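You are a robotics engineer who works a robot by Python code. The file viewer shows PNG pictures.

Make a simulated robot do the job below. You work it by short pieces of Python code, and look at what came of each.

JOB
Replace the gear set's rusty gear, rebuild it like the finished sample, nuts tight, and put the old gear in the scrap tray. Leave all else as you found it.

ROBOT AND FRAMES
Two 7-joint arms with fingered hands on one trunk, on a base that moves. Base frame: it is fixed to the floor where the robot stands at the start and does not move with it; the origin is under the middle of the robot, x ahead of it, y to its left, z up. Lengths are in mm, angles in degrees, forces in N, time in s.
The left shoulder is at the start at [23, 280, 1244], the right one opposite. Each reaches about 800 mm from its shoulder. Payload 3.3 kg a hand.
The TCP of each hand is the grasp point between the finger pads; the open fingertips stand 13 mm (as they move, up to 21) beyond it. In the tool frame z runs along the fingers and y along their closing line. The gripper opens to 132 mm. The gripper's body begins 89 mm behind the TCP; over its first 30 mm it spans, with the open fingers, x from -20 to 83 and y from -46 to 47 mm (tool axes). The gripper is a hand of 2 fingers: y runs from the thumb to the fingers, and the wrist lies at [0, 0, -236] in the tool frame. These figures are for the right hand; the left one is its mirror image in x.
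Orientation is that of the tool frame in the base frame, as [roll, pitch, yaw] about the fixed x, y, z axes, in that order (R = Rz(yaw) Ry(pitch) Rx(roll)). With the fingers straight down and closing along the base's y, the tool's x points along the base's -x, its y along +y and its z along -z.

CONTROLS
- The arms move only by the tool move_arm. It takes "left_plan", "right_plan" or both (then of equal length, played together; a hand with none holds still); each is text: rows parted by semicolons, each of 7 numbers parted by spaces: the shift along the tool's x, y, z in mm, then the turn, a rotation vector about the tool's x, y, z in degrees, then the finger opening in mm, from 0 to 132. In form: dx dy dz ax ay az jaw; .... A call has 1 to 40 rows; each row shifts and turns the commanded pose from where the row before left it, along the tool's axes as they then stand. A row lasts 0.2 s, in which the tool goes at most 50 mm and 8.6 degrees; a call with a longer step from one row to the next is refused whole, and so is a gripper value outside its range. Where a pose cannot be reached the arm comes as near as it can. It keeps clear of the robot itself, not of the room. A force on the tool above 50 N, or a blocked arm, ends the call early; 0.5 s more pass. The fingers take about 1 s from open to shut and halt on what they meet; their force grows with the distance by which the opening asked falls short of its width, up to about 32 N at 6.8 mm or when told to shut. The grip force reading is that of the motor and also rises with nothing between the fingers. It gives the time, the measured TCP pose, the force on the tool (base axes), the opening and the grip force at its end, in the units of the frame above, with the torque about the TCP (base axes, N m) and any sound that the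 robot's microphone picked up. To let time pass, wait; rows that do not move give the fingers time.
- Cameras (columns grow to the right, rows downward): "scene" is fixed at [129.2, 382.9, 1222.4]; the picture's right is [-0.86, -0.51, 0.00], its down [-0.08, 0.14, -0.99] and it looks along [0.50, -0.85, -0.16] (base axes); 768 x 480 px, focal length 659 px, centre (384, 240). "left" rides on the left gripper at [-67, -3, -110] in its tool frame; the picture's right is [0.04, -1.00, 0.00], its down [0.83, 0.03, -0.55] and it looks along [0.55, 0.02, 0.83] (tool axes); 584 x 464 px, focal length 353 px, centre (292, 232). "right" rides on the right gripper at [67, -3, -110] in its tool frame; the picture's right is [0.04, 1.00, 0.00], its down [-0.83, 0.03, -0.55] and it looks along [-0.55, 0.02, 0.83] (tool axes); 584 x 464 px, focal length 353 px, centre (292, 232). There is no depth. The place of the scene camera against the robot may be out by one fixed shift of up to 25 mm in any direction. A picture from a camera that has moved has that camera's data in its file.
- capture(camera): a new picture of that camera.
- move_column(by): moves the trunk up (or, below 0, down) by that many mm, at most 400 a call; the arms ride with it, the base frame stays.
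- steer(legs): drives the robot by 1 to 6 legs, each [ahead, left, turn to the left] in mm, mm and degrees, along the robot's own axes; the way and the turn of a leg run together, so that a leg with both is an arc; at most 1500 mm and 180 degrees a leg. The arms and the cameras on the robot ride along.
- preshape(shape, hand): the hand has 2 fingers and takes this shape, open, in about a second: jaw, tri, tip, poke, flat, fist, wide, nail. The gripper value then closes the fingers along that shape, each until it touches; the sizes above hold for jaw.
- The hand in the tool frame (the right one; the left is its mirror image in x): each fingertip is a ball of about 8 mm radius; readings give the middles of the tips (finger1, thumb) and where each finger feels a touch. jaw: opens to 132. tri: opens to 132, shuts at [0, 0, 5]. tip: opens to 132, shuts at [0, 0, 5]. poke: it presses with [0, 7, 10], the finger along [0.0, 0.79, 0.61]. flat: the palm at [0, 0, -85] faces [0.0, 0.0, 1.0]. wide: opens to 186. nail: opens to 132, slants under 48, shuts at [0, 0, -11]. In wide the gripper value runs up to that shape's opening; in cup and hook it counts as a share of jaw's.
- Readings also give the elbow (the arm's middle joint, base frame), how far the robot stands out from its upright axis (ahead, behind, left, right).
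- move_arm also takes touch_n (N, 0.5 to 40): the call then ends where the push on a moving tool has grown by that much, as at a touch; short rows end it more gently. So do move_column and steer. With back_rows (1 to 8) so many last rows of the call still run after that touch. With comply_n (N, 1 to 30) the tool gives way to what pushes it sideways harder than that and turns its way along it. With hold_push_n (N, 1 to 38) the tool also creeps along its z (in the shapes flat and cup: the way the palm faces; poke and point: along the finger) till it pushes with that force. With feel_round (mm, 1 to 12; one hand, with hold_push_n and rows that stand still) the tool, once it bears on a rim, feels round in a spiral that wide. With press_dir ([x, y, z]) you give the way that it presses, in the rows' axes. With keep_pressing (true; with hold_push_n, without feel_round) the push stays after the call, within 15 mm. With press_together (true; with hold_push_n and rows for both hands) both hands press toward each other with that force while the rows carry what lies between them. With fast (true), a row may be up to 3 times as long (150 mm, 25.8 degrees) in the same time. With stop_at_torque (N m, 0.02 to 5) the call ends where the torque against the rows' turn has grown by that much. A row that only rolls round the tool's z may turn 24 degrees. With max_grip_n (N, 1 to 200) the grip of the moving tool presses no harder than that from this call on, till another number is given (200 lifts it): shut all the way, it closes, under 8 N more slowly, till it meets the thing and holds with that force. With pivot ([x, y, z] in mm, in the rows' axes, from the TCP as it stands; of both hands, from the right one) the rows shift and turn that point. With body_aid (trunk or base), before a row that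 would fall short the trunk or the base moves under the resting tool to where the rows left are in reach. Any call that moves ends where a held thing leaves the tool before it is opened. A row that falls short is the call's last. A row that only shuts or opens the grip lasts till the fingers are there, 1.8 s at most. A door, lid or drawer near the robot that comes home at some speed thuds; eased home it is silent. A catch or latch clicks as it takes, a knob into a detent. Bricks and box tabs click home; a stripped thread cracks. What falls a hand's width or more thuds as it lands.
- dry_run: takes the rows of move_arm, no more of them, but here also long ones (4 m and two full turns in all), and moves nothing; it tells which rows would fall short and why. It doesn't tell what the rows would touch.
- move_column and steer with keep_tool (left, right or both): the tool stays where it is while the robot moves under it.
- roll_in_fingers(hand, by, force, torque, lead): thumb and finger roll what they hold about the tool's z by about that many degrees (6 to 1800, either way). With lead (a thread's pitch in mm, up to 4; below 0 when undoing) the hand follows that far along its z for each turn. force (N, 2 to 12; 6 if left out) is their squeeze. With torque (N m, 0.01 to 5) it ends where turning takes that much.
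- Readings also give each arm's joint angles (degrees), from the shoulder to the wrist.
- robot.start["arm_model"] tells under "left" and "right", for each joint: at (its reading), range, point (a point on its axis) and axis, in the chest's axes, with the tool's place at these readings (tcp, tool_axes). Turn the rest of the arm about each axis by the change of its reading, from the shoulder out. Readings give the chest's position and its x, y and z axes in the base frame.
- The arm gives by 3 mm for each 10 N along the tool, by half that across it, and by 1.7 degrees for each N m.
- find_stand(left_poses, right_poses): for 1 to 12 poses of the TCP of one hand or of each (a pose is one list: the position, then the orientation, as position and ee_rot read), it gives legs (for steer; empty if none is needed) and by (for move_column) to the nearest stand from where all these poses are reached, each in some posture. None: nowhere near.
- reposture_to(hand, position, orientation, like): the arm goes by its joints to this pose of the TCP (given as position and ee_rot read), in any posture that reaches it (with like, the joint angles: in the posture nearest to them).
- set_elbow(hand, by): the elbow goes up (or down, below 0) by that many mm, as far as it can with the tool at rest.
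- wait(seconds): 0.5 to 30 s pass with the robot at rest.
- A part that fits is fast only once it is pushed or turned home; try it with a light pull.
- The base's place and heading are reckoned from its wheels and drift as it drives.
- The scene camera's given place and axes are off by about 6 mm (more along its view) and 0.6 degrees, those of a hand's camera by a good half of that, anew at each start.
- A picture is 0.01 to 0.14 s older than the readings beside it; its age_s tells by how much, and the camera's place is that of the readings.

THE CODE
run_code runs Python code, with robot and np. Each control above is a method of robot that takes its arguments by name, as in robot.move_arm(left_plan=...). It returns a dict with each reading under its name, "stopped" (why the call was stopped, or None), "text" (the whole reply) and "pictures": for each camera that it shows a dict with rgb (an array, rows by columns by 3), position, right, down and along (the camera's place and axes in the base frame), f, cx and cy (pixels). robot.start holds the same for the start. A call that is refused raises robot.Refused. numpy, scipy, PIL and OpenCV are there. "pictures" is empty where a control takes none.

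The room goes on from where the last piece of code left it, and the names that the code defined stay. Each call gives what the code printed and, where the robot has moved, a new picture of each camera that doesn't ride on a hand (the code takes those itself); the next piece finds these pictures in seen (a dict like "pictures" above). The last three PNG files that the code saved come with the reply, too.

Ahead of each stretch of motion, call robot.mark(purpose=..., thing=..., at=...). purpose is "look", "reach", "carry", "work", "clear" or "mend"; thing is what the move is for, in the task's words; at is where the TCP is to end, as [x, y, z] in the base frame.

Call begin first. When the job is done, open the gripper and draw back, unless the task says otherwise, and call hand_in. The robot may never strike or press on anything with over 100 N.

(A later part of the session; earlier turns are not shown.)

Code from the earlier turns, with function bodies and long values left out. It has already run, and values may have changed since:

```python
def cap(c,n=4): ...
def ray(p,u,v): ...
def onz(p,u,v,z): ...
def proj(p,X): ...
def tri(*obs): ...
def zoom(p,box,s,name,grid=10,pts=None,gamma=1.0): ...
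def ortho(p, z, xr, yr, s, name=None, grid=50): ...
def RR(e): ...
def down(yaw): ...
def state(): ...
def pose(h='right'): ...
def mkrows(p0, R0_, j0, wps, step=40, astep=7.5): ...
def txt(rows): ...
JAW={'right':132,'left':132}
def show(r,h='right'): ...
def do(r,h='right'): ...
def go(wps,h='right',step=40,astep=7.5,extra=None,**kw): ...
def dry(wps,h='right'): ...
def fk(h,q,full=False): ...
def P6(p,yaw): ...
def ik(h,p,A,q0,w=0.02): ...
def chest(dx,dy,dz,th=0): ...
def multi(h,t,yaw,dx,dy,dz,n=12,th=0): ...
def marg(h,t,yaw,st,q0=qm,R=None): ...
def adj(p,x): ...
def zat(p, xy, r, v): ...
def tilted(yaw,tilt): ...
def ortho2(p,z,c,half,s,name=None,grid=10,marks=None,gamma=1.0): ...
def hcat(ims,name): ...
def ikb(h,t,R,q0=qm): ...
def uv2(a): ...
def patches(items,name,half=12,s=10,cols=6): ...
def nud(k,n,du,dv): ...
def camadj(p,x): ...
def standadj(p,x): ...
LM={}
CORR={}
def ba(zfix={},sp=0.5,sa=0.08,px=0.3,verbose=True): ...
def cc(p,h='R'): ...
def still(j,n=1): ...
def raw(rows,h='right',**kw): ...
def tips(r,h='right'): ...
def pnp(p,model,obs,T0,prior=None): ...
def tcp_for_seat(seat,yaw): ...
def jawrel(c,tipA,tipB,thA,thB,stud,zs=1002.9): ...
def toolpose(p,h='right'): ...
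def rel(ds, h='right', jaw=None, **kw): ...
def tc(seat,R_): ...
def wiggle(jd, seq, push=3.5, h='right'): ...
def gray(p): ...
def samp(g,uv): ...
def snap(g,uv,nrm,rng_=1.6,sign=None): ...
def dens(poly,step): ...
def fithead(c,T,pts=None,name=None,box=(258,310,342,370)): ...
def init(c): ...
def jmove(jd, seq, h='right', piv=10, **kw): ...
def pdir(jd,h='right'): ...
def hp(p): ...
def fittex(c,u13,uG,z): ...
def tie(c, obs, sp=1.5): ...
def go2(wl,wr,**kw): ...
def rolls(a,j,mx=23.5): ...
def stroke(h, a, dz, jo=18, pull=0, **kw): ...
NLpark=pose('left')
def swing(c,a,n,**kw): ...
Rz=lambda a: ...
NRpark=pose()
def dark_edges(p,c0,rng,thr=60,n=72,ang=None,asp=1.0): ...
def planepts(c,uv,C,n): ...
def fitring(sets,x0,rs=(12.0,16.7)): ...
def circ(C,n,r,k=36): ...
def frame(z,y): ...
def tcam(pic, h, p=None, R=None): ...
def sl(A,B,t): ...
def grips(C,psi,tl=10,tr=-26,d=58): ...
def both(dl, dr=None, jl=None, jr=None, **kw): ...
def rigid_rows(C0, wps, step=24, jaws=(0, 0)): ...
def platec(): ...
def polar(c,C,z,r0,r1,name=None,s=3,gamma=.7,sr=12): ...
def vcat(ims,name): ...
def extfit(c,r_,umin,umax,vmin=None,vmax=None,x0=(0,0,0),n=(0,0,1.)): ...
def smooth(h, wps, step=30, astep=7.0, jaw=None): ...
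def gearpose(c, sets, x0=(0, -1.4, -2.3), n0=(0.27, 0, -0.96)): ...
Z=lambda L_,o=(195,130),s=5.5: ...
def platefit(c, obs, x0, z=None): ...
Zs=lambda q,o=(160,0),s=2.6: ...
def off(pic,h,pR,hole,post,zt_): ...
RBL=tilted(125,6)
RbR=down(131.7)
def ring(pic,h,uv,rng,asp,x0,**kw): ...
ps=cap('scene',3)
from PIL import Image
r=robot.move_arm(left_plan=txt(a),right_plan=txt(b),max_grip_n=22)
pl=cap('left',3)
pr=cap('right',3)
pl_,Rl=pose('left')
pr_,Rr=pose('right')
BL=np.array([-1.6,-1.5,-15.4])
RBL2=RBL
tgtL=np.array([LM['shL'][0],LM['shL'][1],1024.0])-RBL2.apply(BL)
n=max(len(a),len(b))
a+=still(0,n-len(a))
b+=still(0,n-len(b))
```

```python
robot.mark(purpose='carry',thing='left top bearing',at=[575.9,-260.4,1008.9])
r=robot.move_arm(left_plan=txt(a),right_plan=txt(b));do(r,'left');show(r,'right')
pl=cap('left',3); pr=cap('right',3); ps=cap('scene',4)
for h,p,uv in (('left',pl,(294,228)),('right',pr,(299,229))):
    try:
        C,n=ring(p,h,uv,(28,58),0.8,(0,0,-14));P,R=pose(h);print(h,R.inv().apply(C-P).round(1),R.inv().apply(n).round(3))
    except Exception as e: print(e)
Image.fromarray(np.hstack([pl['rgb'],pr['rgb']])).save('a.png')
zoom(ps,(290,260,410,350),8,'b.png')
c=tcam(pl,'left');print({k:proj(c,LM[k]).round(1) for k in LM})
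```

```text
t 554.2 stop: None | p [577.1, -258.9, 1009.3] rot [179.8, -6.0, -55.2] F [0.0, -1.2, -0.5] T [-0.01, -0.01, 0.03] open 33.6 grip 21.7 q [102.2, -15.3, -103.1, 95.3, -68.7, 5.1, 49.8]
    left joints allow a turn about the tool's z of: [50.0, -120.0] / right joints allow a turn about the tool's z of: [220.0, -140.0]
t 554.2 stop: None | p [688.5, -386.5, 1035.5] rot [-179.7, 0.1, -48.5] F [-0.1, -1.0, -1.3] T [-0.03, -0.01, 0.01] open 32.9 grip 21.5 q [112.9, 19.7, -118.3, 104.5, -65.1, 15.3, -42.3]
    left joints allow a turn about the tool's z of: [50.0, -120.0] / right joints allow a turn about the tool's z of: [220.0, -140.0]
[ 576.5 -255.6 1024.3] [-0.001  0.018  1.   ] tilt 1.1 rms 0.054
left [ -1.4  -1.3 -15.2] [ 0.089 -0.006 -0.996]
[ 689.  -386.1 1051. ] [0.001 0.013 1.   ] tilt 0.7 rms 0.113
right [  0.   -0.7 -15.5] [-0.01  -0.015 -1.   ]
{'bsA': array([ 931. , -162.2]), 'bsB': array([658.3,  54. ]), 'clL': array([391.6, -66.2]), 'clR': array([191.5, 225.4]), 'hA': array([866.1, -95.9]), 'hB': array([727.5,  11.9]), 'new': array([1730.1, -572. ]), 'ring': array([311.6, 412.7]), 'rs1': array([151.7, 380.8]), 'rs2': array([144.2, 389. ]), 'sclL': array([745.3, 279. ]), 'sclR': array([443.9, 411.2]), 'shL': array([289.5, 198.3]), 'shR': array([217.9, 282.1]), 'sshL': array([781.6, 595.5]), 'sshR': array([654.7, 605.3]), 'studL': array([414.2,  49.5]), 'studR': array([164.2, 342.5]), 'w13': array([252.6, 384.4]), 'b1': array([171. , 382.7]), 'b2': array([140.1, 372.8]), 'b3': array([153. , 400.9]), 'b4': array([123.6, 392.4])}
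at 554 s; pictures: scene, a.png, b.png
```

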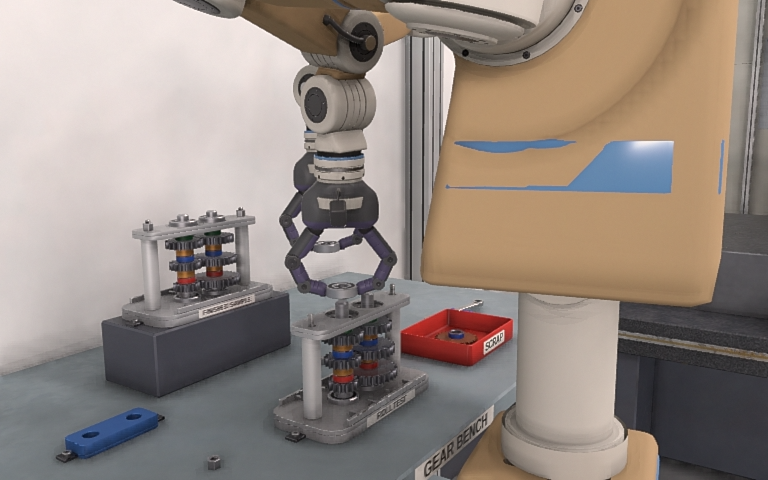

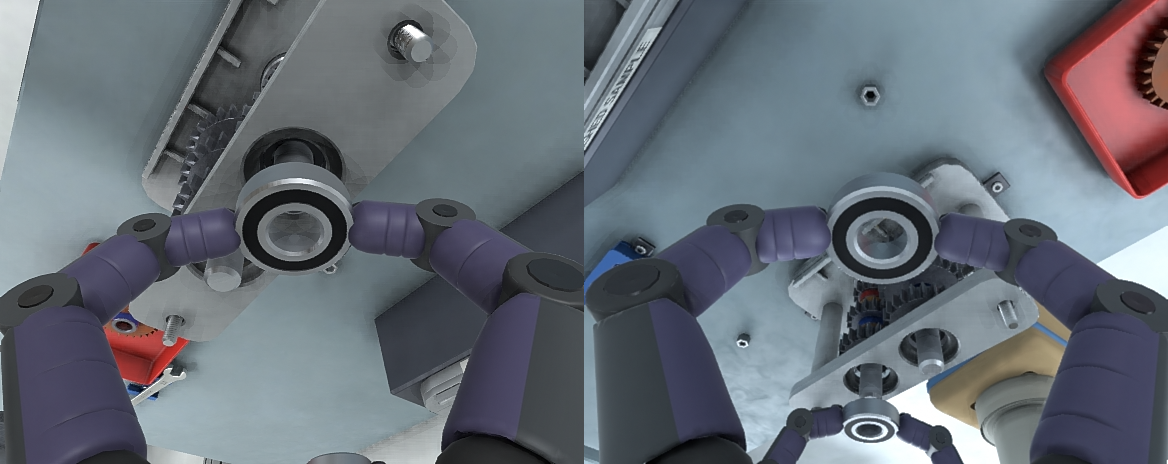

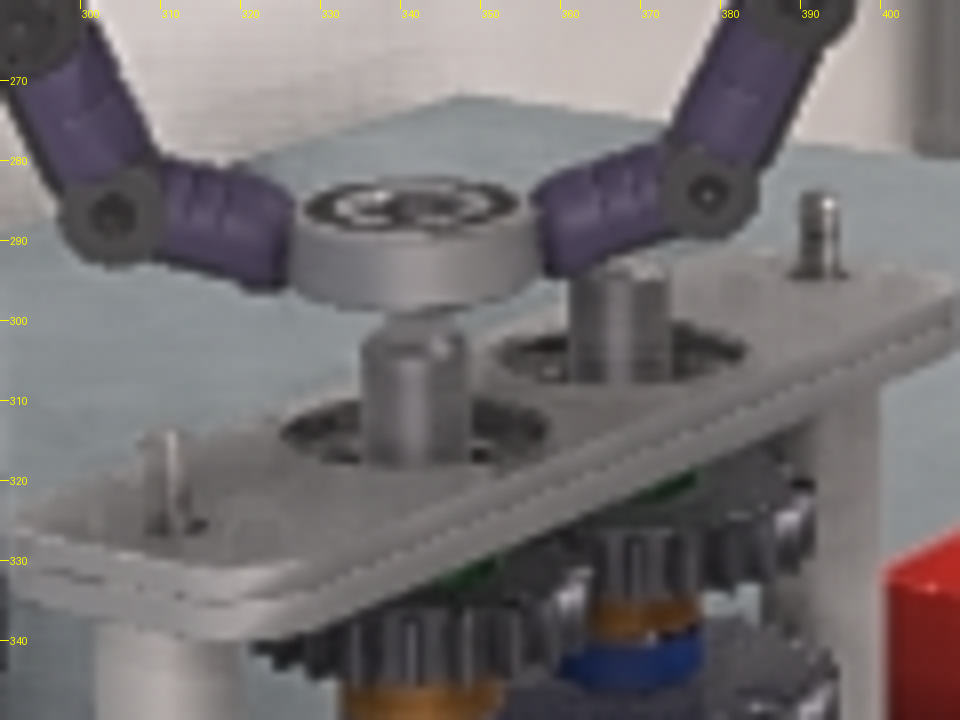

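```python
c=tcam(pl,'left')
zoom(pl,(380,10,460,90),8,'a.png',pts=[proj(c,LM['studL'])])
zoom(pl,(150,240,270,360),7,'b.png',pts=[proj(c,LM['shR']),proj(c,LM['studR'])])
zoom(pl,(225,115,365,285),6,'c.png',pts=list(proj(c,circ(np.r_[LM['shL'][:2],988.7],np.array([0,0,1.]),20.5))),gamma=0.7)
```

```text
at 554 s; pictures: a.png, b.png, c.png
```

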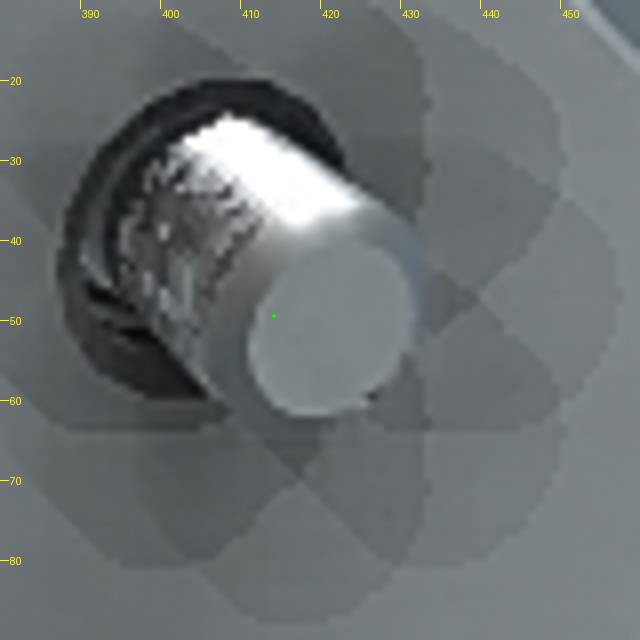

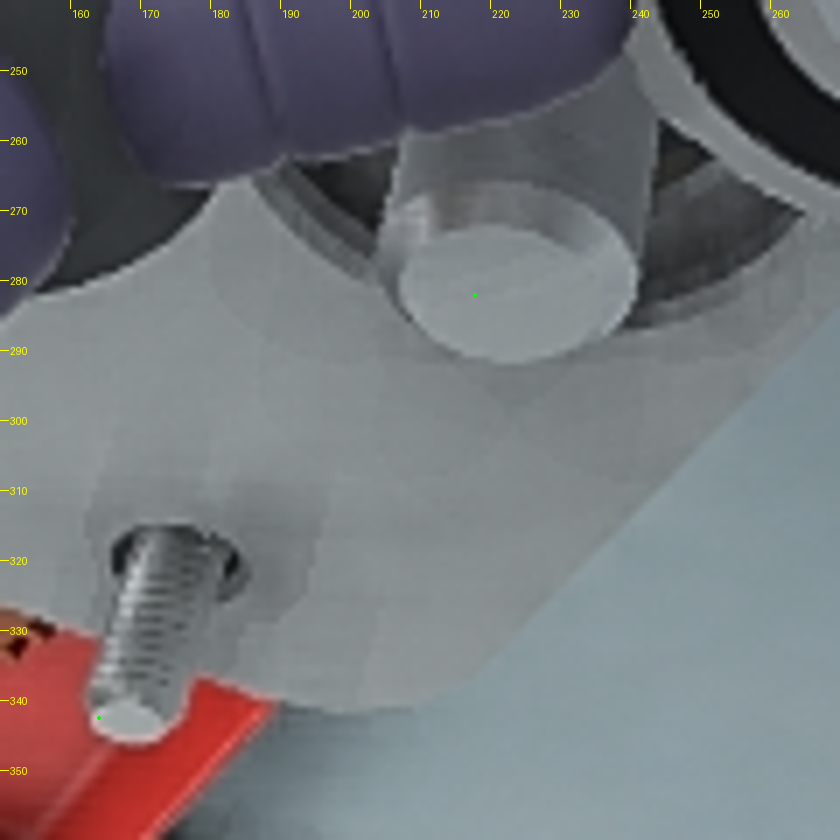

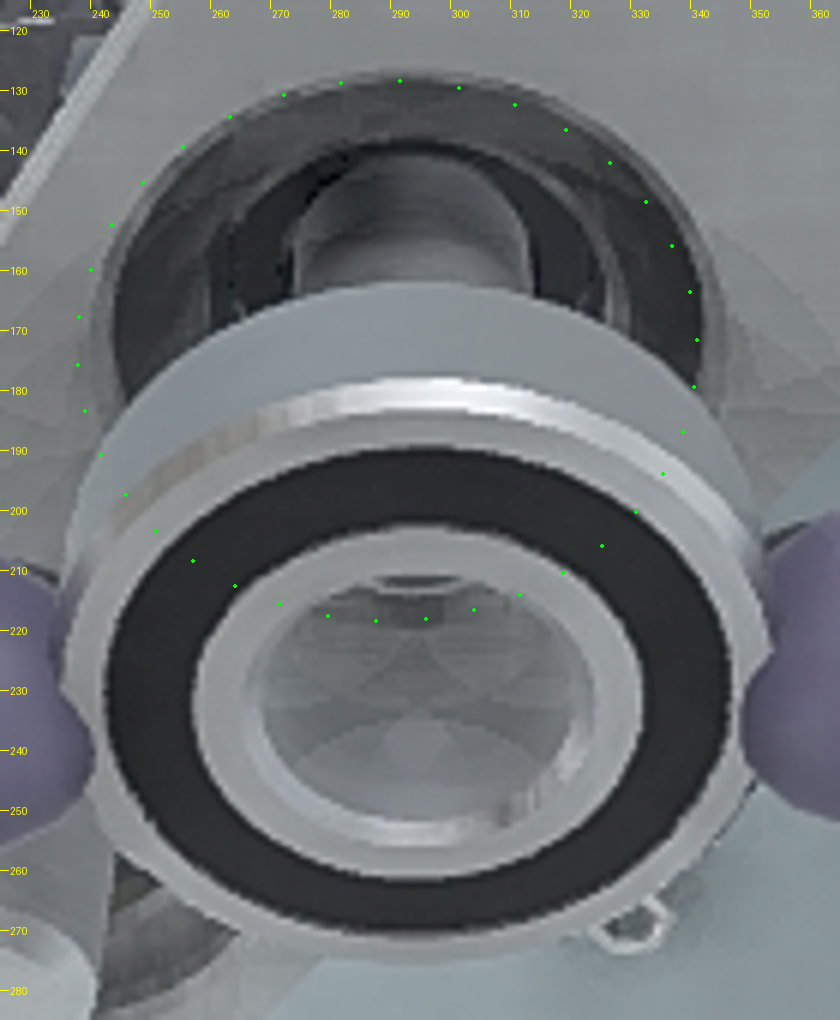

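```python
c=tcam(pl,'left');c2=tie(c,{'studL':(421.3,51.0),'shR':(224.0,281.8),'studR':(168.3,343.2)},sp=3)
C,n=ring(pl,'left',(294,228),(28,58),0.8,(0,0,-14));Ct=C+c2['position']-c['position'];print(Ct,Ct-LM['shL'])
print(proj(c2,LM['shL']), proj(c2,LM['shL']+[0,0,-14.6]))
zoom(pl,(225,115,365,285),6,'c.png',pts=list(proj(c2,circ(np.r_[LM['shL'][:2],988.7],np.array([0,0,1.]),20.5)))+list(proj(c2,circ(LM['shL'],np.array([0,0,1.]),7.3))),gamma=0.7)
zoom(pr,(240,340,340,460),8,'b.png')
```

```text
tie [-2.16 -0.82  0.32] res [ 0.3  0.1 -0.8  0.5  0.5 -0.7]
[ 576.5 -255.6 1024.3] [-0.001  0.018  1.   ] tilt 1.1 rms 0.054
[ 574.316 -256.469 1024.58 ] [-0.928  0.457 21.25 ]
[295.645 198.893] [295.233 178.262]
at 554 s; pictures: c.png, b.png
```

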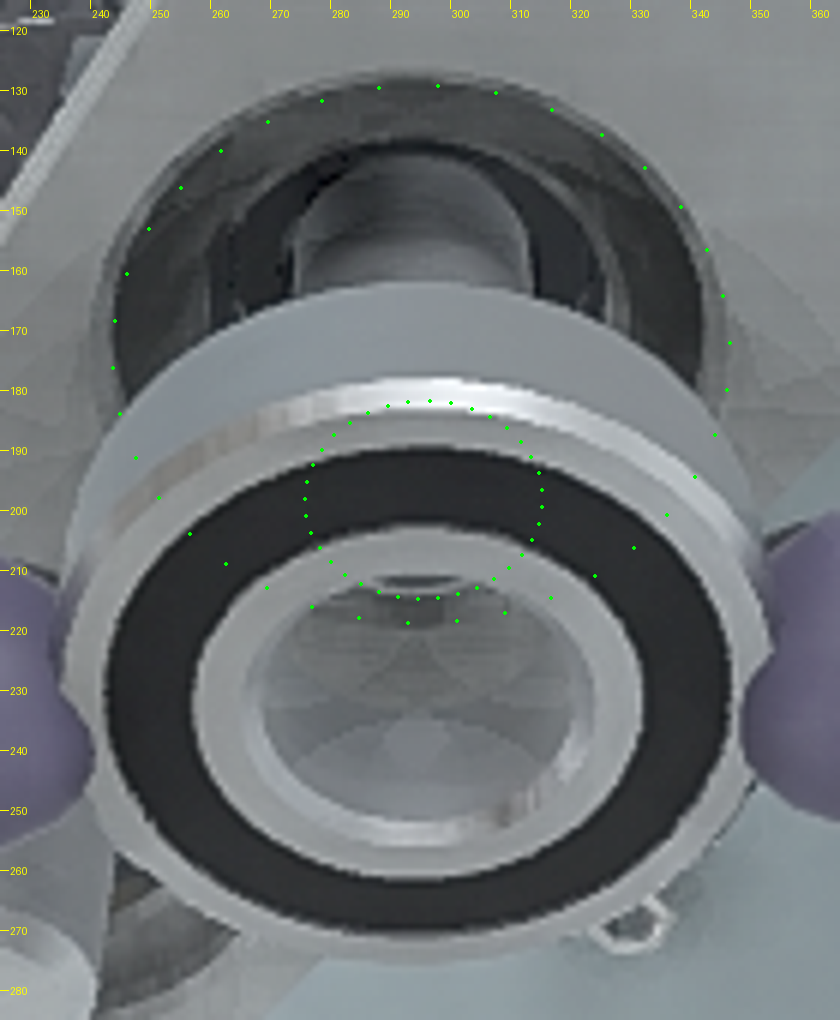

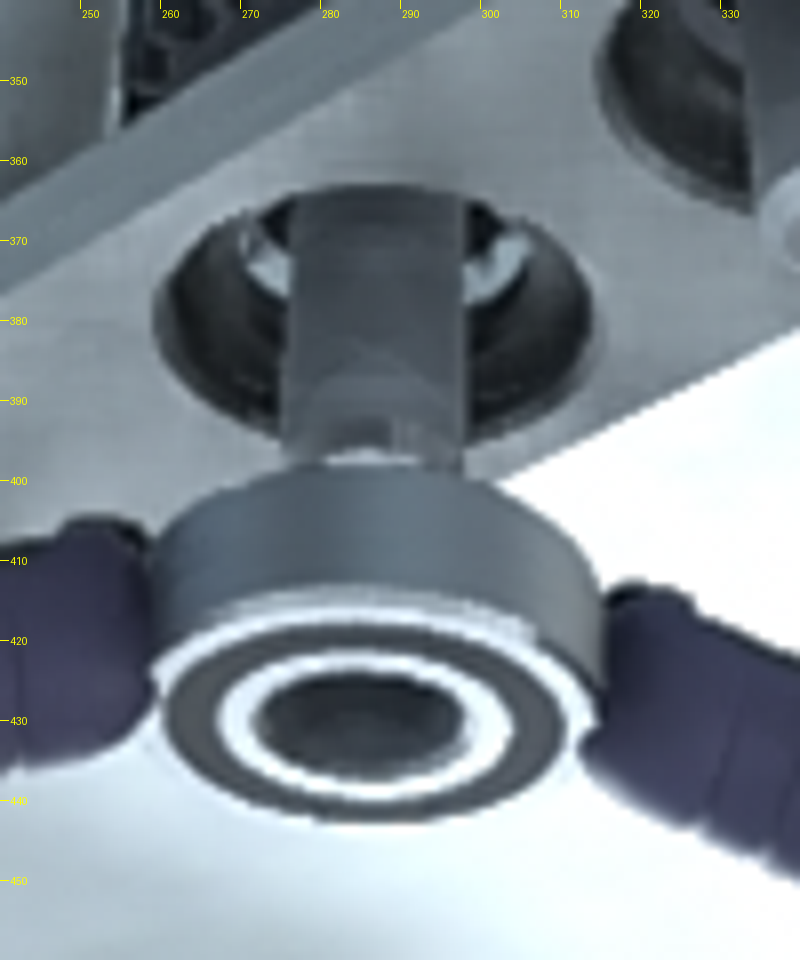

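```python
robot.mark(purpose='carry',thing='left top bearing',at=[577.1,-258.9,985])
r=rel([((0,-0.1,-8),2),((0,0,-18),7)],'left',touch_n=4);tips(r,'left')
pl=cap('left',3); ps=cap('scene',4)
C,n=ring(pl,'left',(294,228),(28,58),0.8,(0,0,-14));P,R=pose('left');print(R.inv().apply(C-P).round(1),R.inv().apply(n).round(3))
zoom(pl,(180,120,410,320),4,'a.png');zoom(ps,(290,260,410,350),8,'b.png')
```

```text
t 556.2 stop: None | p [575.6, -259.3, 984.8] rot [179.9, -6.0, -55.3] F [-0.4, 0.2, 1.6] T [0.09, -0.05, 0.01] open 33.6 grip 22.5 q [98.9, -16.1, -105.9, 93.6, -67.1, 2.4, 48.6]
    left joints allow a turn about the tool's z of: [30.0, -130.0]
{'left_fingertips': [[-0.8, 25.2, -12.2], [-0.8, -24.7, -12.0]], 'left_touch': [[-0.9, 20.0, -10.3], [-1.2, -19.9, -10.5]]}
[ 574.9 -256.2  999.8] [-0.005  0.01   1.   ] tilt 0.7 rms 0.063
[ -1.3  -1.1 -15.2] [ 0.093  0.    -0.996]
at 556 s; pictures: scene, a.png, b.png
```

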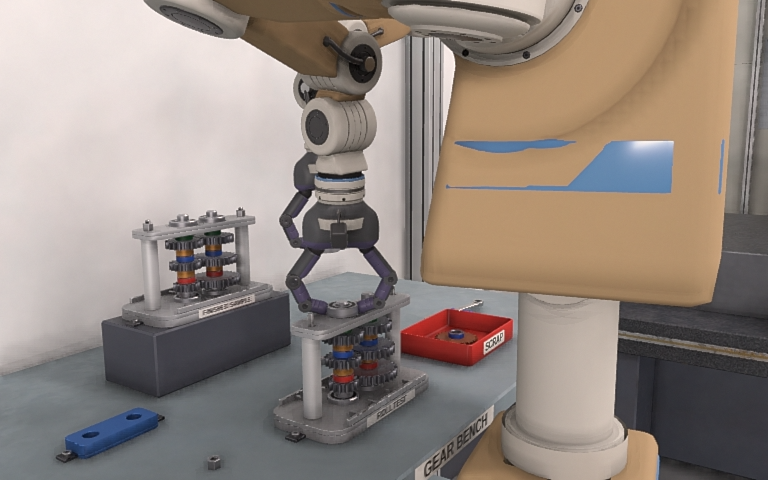

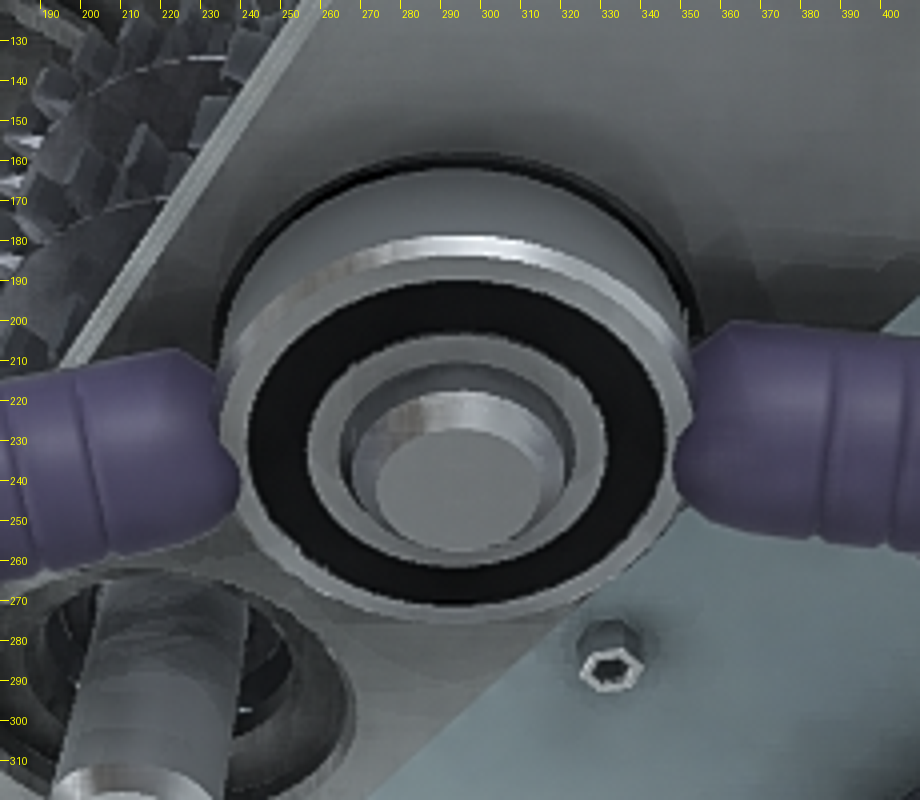

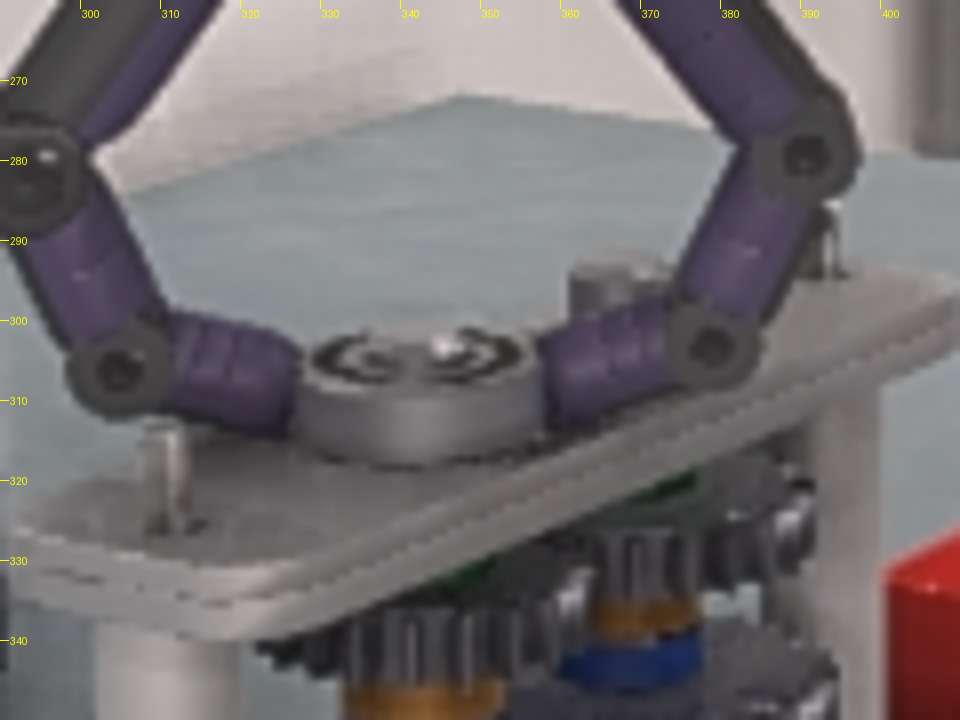

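```python
robot.mark(purpose='clear',thing='left top bearing',at=[575.6,-259.3,987])
r=rel([((0,0,0.5),1),((0,0,1.5),2)],'left',jaw=47)
pl=cap('left',3); ps=cap('scene',4)
C,n=ring(pl,'left',(294,218),(28,58),0.8,(0,0,-9))
zoom(pl,(180,110,410,310),4,'a.png');zoom(ps,(290,260,410,350),8,'b.png')
```

```text
t 558.1 stop: None | p [576.0, -259.7, 986.4] rot [179.8, -6.0, -55.3] F [1.1, 0.2, 5.4] T [-0.01, 0.07, -0.06] open 49.0 grip 0.1 q [99.0, -16.0, -105.8, 93.7, -67.1, 2.6, 48.5]
    left joints allow a turn about the tool's z of: [30.0, -130.0]
[ 575.4 -256.8  995.2] [-0.01   0.009  1.   ] tilt 0.8 rms 0.669
at 558 s; pictures: scene, a.png, b.png
```

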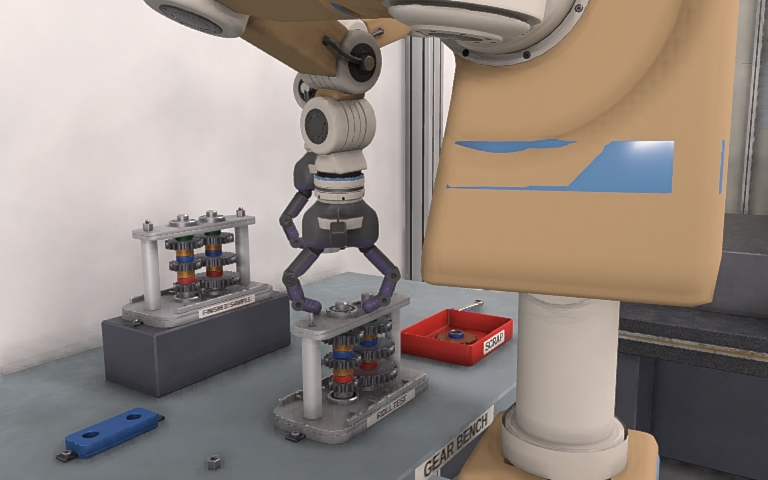

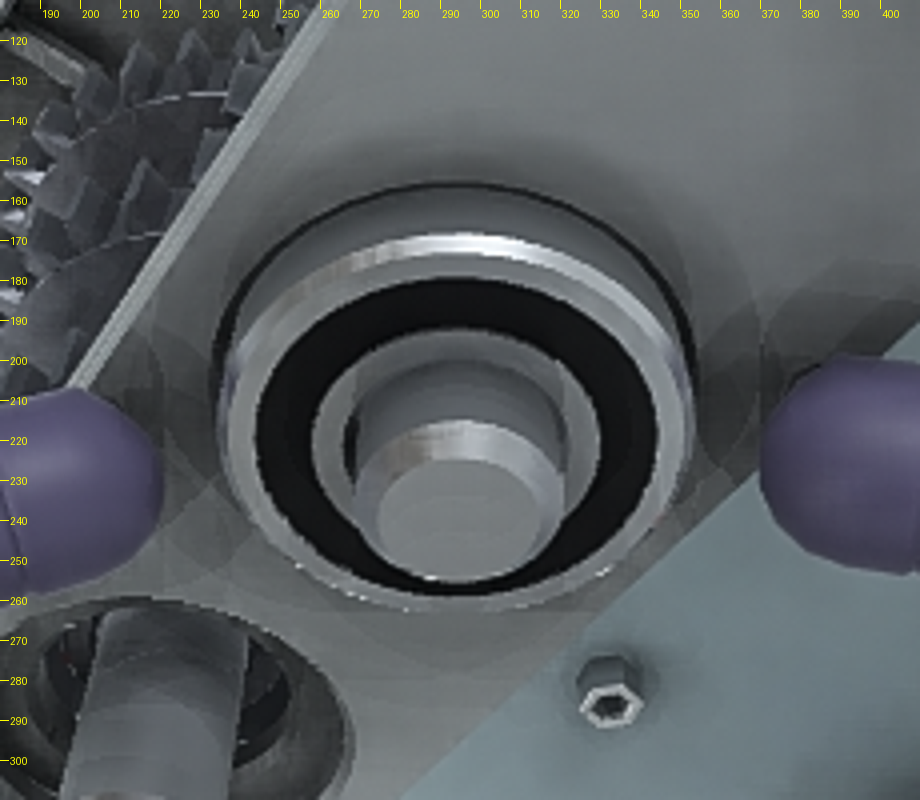

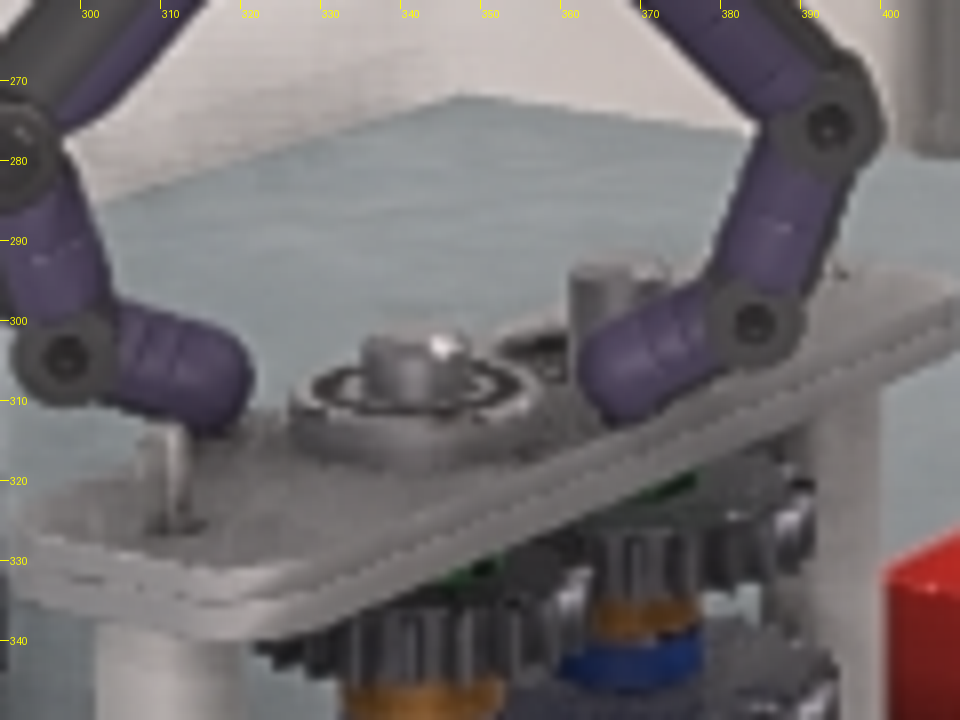

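```python
print(NLpark,NRpark,LM['clL'],LM['clR'])
S0=CORR['S0'];print(type(S0))
pl_,Rl=pose('left');pr_,Rr=pose('right')
RN=down(166.6)
a=smooth('left',[(pl_+[0,0,38],RBL,47),((598,-175,1035),tilted(140,3),40),((613,-95,985),down(160),28),((615.5,-69,905),RN,24),((615.5,-69,876),RN,24)],step=30)
tgtR=np.array([LM['shR'][0],LM['shR'][1],1024.0])-RbR.apply([0,-0.7,-15.5])
b=still(0,4)+smooth('right',[(tgtR+[22,-14,24],RbR),(tgtR,RbR)],step=22)
print(len(a),len(b),tgtR)
n=max(len(a),len(b));a+=still(24,n-len(a));b+=still(0,n-len(b))
print(robot.dry_run(left_plan=txt(a),right_plan=txt(b))['text'])
```

```text
(array([615.5, -69. , 858.7]), Rotation.from_matrix(array([[ 0.974, -0.228,  0.003],
                            [-0.228, -0.974, -0.002],
                            [ 0.003,  0.002, -1.   ]]))) (array([ 699.8, -382.9,  856.9]), Rotation.from_matrix(array([[ 0.965,  0.261, -0.003],
                            [ 0.261, -0.965, -0.001],
                            [-0.003, -0.   , -1.   ]]))) [ 580.205 -164.296  867.399] [ 566.392 -404.889  868.254]
<class 'dict'>
14 13 [ 571.527 -312.279 1008.5  ]
every row is in reach
left fingertips at the last pose, as now bent (base frame): [[608.0, -99.0, 885.0], [623.0, -35.0, 886.0]]
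right fingertips at the last pose, as now bent (base frame): [[553.0, -327.0, 1019.0], [590.0, -295.0, 1018.0]]
at 558 s; pictures: scene
```

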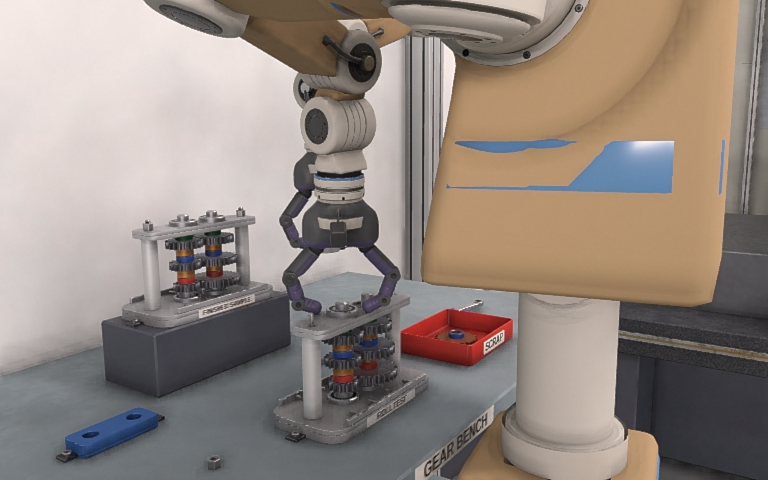

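```python
robot.mark(purpose='carry',thing='right top bearing',at=[571.5,-312.3,1008.5])
r=robot.move_arm(left_plan=txt(a),right_plan=txt(b));JAW['left']=24;do(r,'left');show(r,'right')
pl=cap('left',3); pr=cap('right',3); ps=cap('scene',4)
C,n=ring(pr,'right',(299,229),(28,58),0.8,(0,0,-14));P,R=pose('right');print(R.inv().apply(C-P).round(1),R.inv().apply(n).round(3))
Image.fromarray(np.hstack([pl['rgb'],pr['rgb']])).save('a.png')
zoom(ps,(310,260,430,350),8,'b.png')
c=tcam(pr,'right');print({k:proj(c,LM[k]).round(1) for k in ['studL','studR','shL','shR']})
```

```text
t 562.2 stop: None | p [615.9, -67.7, 875.1] rot [-179.7, -0.1, -13.0] F [0.5, 0.5, 0.2] T [-0.01, 0.02, -0.04] open 22.7 grip 0.2 q [86.2, 10.3, -119.2, 94.3, -60.6, -6.6, 64.1]
    left joints allow a turn about the tool's z of: [250.0, -120.0] / right joints allow a turn about the tool's z of: [180.0, -160.0]
t 562.2 stop: None | p [571.0, -311.0, 1006.7] rot [179.8, 0.1, -48.4] F [1.3, -0.4, -1.4] T [0.01, 0.0, 0.02] open 32.9 grip 21.9 q [107.1, 5.1, -110.3, 120.6, -65.7, 5.3, -11.7]
    left joints allow a turn about the tool's z of: [250.0, -120.0] / right joints allow a turn about the tool's z of: [180.0, -160.0]
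[ 571.6 -310.6 1022.3] [0.003 0.025 1.   ] tilt 1.4 rms 0.106
[  0.1  -0.7 -15.6] [-0.019 -0.015 -1.   ]
{'studL': array([129.9, 342.5]), 'studR': array([444.1,  93.9]), 'shL': array([205.7, 283.3]), 'shR': array([299.3, 209.9])}
at 562 s; pictures: scene, a.png, b.png
```

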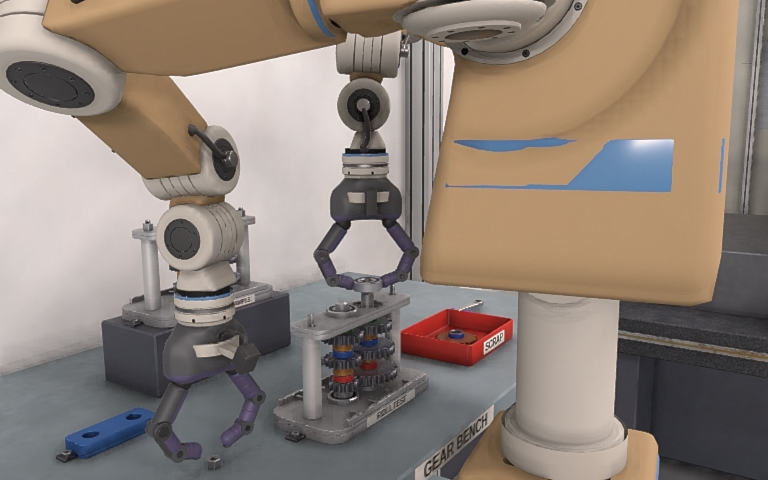

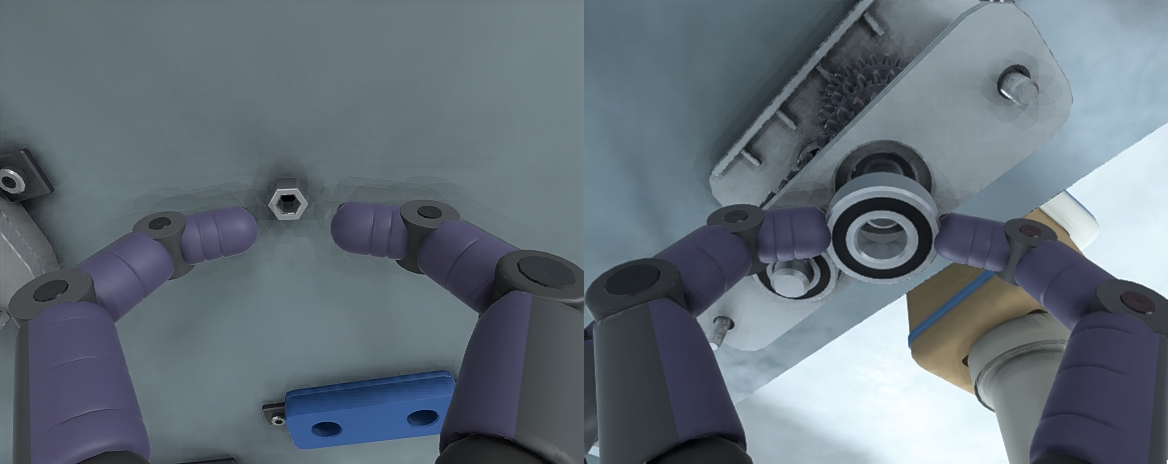

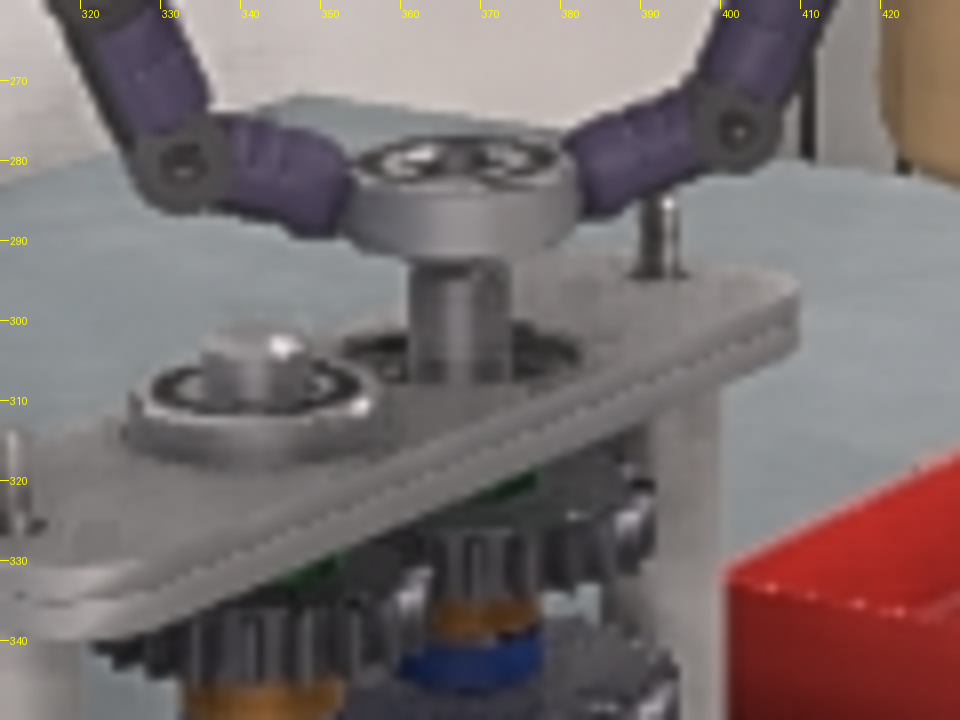

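```python
zoom(pr,(225,125,375,295),6,'a.png',pts=list(proj(c,circ(np.r_[LM['shR'][:2],988.7],np.array([0,0,1.]),20.7)))+list(proj(c,circ(LM['shR'],np.array([0,0,1.]),7.0))),gamma=0.7)
z1=zoom(pr,(400,55,470,120),7,'t1.png',pts=[proj(c,LM['studR'])]);zoom(pr,(110,250,250,360),5,'t2.png',pts=[proj(c,LM['studL']),proj(c,LM['shL'])])
A=Image.open('t1.png');B=Image.open('t2.png');im=Image.new('RGB',(A.width+B.width,max(A.height,B.height)));im.paste(A,(0,0));im.paste(B,(A.width,0));im.save('b.png')
zoom(pl,(240,160,350,260),8,'c.png')
```

```text
at 562 s; pictures: t2.png, b.png, c.png
```

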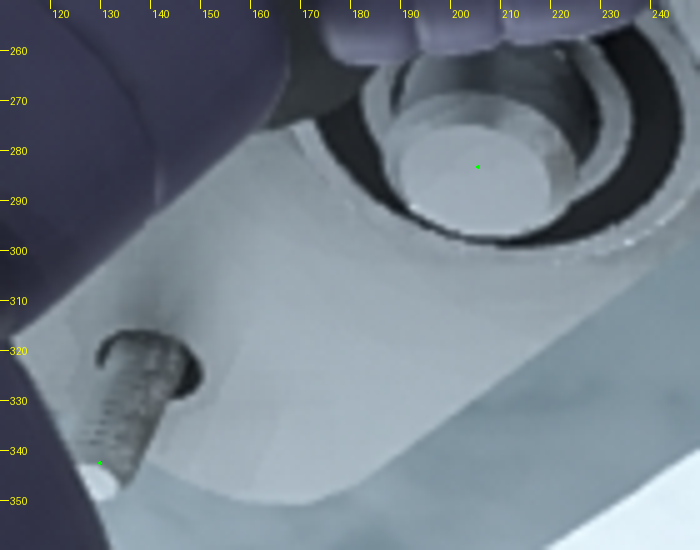

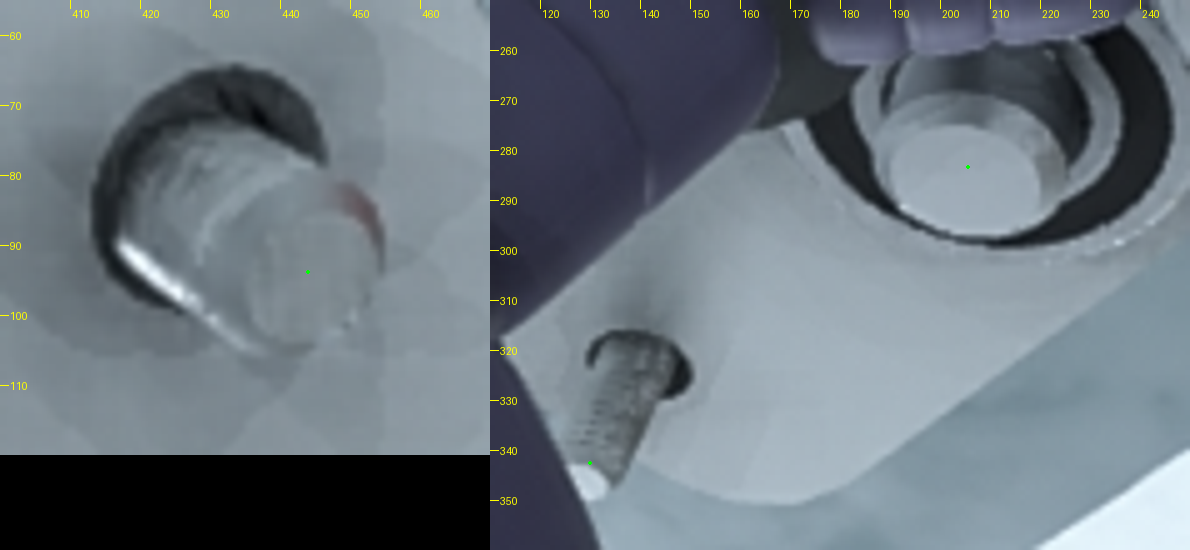

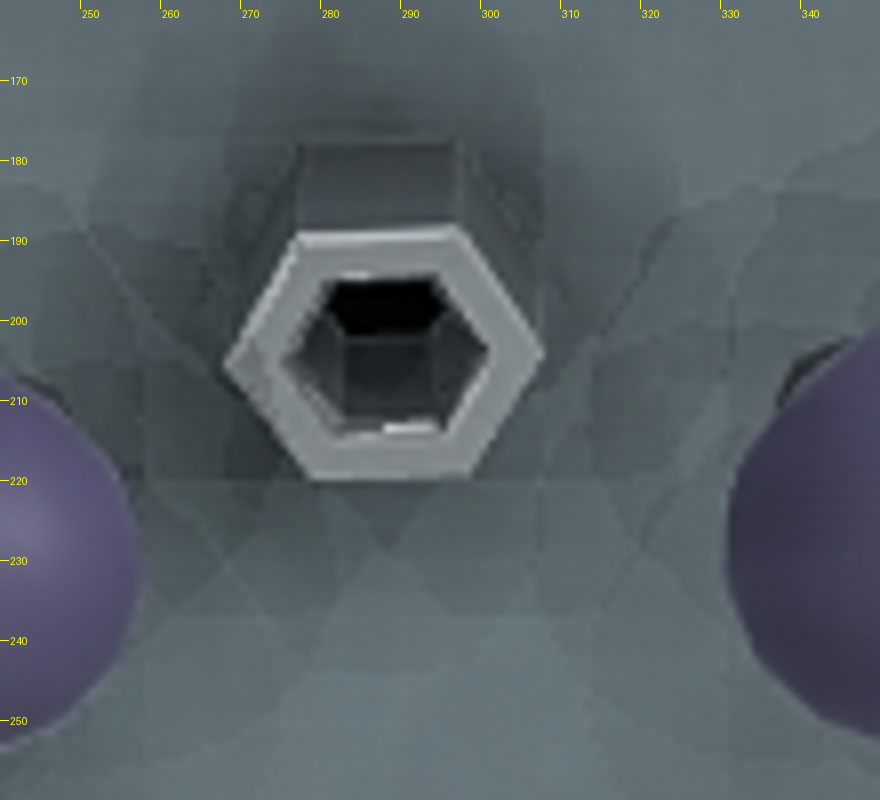

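```python
c2=tie(c,{'studR':(443.8,94.8),'shL':(205.0,286.0),'studL':(128.6,346.4)},sp=3)
Ct=C+c2['position']-c['position'];print(Ct,Ct-LM['shR'])
zoom(pr,(225,125,375,295),6,'a.png',pts=list(proj(c2,circ(np.r_[LM['shR'][:2],988.7],np.array([0,0,1.]),20.7)))+list(proj(c2,circ(LM['shR'],np.array([0,0,1.]),7.0))),gamma=0.7)
cl=tcam(pl,'left');hexuv=[(267.8,205.6),(277,189),(297,188.2),(308.2,204),(298.5,219.8),(279,220)]
for z in (868,869,870):
    H=np.array([onz(cl,u,v,z) for u,v in hexuv]);P,R=pose('left');print(z,H.mean(0).round(1),np.linalg.norm(H-H.mean(0),axis=1).round(2),R.inv().apply(H.mean(0)-P).round(1))
```

```text
tie [-0.11 -0.35 -1.48] res [ 0.8  0.8 -0.7 -0.1 -0.4 -1.3]
[ 571.494 -310.948 1020.811] [-0.556  0.865 17.054]
868 [615.8 -68.8 868. ] [7.57 7.67 7.65 7.61 7.8  7.57] [0.2 1.1 7.1]
869 [615.3 -68.6 869. ] [7.51 7.61 7.58 7.55 7.73 7.51] [-0.4  1.1  6.1]
870 [614.7 -68.5 870. ] [7.44 7.54 7.52 7.48 7.66 7.44] [-1.   1.1  5.1]
at 562 s; pictures: a.png
```

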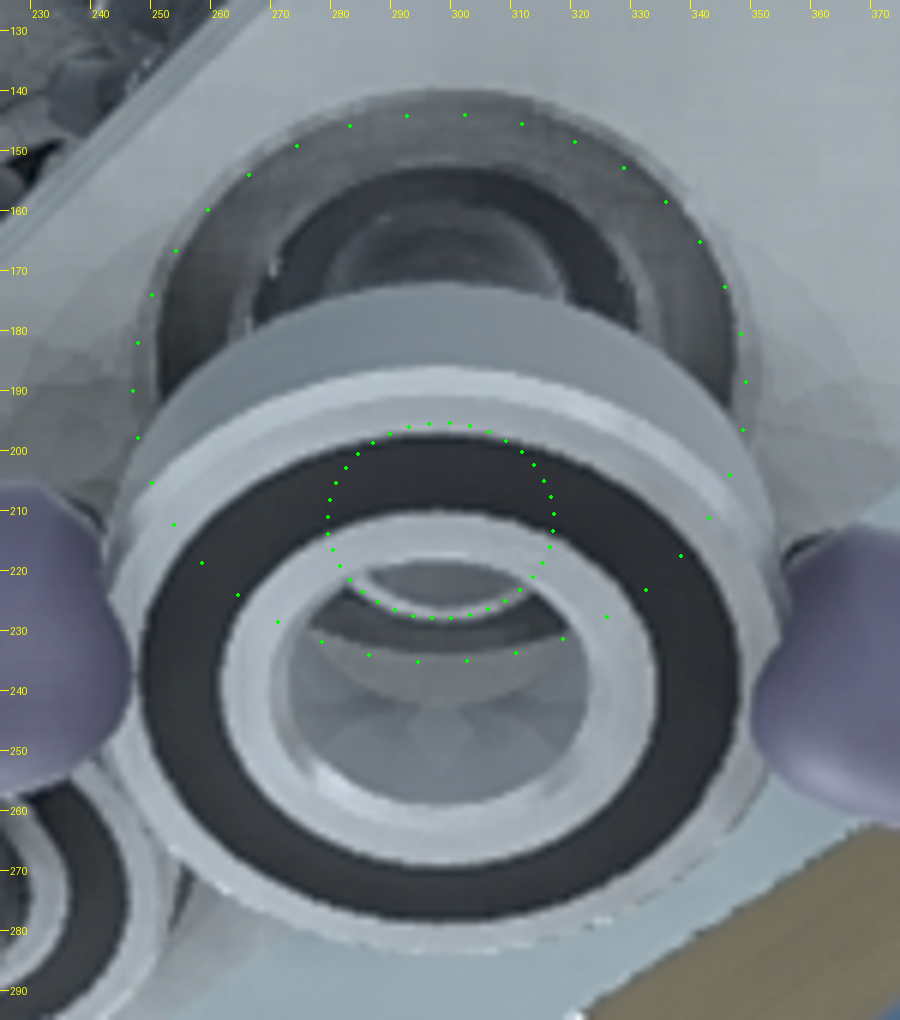

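```python
robot.mark(purpose='carry',thing='right top bearing',at=[571.9,-311.8,985])
P,R=pose('left');dl=R.apply([0.6,2.3,0]);dl[2]=0
r=both([(dl+[0,0,-4],2),((0,0,-12.5),7)],[((0.9,-0.8,-4),2),((0,0,-18),7)],touch_n=4)
pl=cap('left',3);pr=cap('right',3); ps=cap('scene',4)
C,n=ring(pr,'right',(299,234),(28,58),0.8,(0,0,-14));P,R=pose('right');print(R.inv().apply(C-P).round(1),R.inv().apply(n).round(3))
zoom(pr,(180,130,410,330),4,'a.png');zoom(ps,(310,260,430,350),8,'b.png');zoom(pl,(230,180,360,280),7,'c.png')
```

```text
t 564.5 stop: None | p [614.8, -69.6, 858.7] rot [-179.7, -0.1, -13.0] F [0.2, -0.7, 0.1] T [-0.02, 0.02, -0.01] open 22.7 grip 0.2 q [83.7, 9.1, -120.1, 91.2, -59.2, -7.5, 62.6]
    left joints allow a turn about the tool's z of: [240.0, -120.0] / right joints allow a turn about the tool's z of: [190.0, -160.0]
t 564.5 stop: None | p [572.9, -311.0, 985.0] rot [179.7, 0.1, -48.4] F [-0.3, 0.0, -0.1] T [-0.01, -0.01, 0.02] open 32.9 grip 22.1 q [103.9, 4.5, -112.7, 118.9, -64.9, 1.9, -13.2]
    left joints allow a turn about the tool's z of: [240.0, -120.0] / right joints allow a turn about the tool's z of: [190.0, -160.0]
{'left_fingertips': [[0.6, 20.1, -11.0], [0.9, -20.1, -12.1]]}
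{'right_fingertips': [[-0.4, 23.6, -12.6], [-0.1, -24.5, -10.3]], 'right_touch': [[0.6, 18.9, -9.7], [0.2, -20.2, -9.7]]}
[ 573.4 -310.5 1000.6] [0.006 0.024 1.   ] tilt 1.4 rms 0.112
[ -0.   -0.6 -15.6] [-0.015 -0.015 -1.   ]
at 564 s; pictures: scene, a.png, b.png, c.png
```

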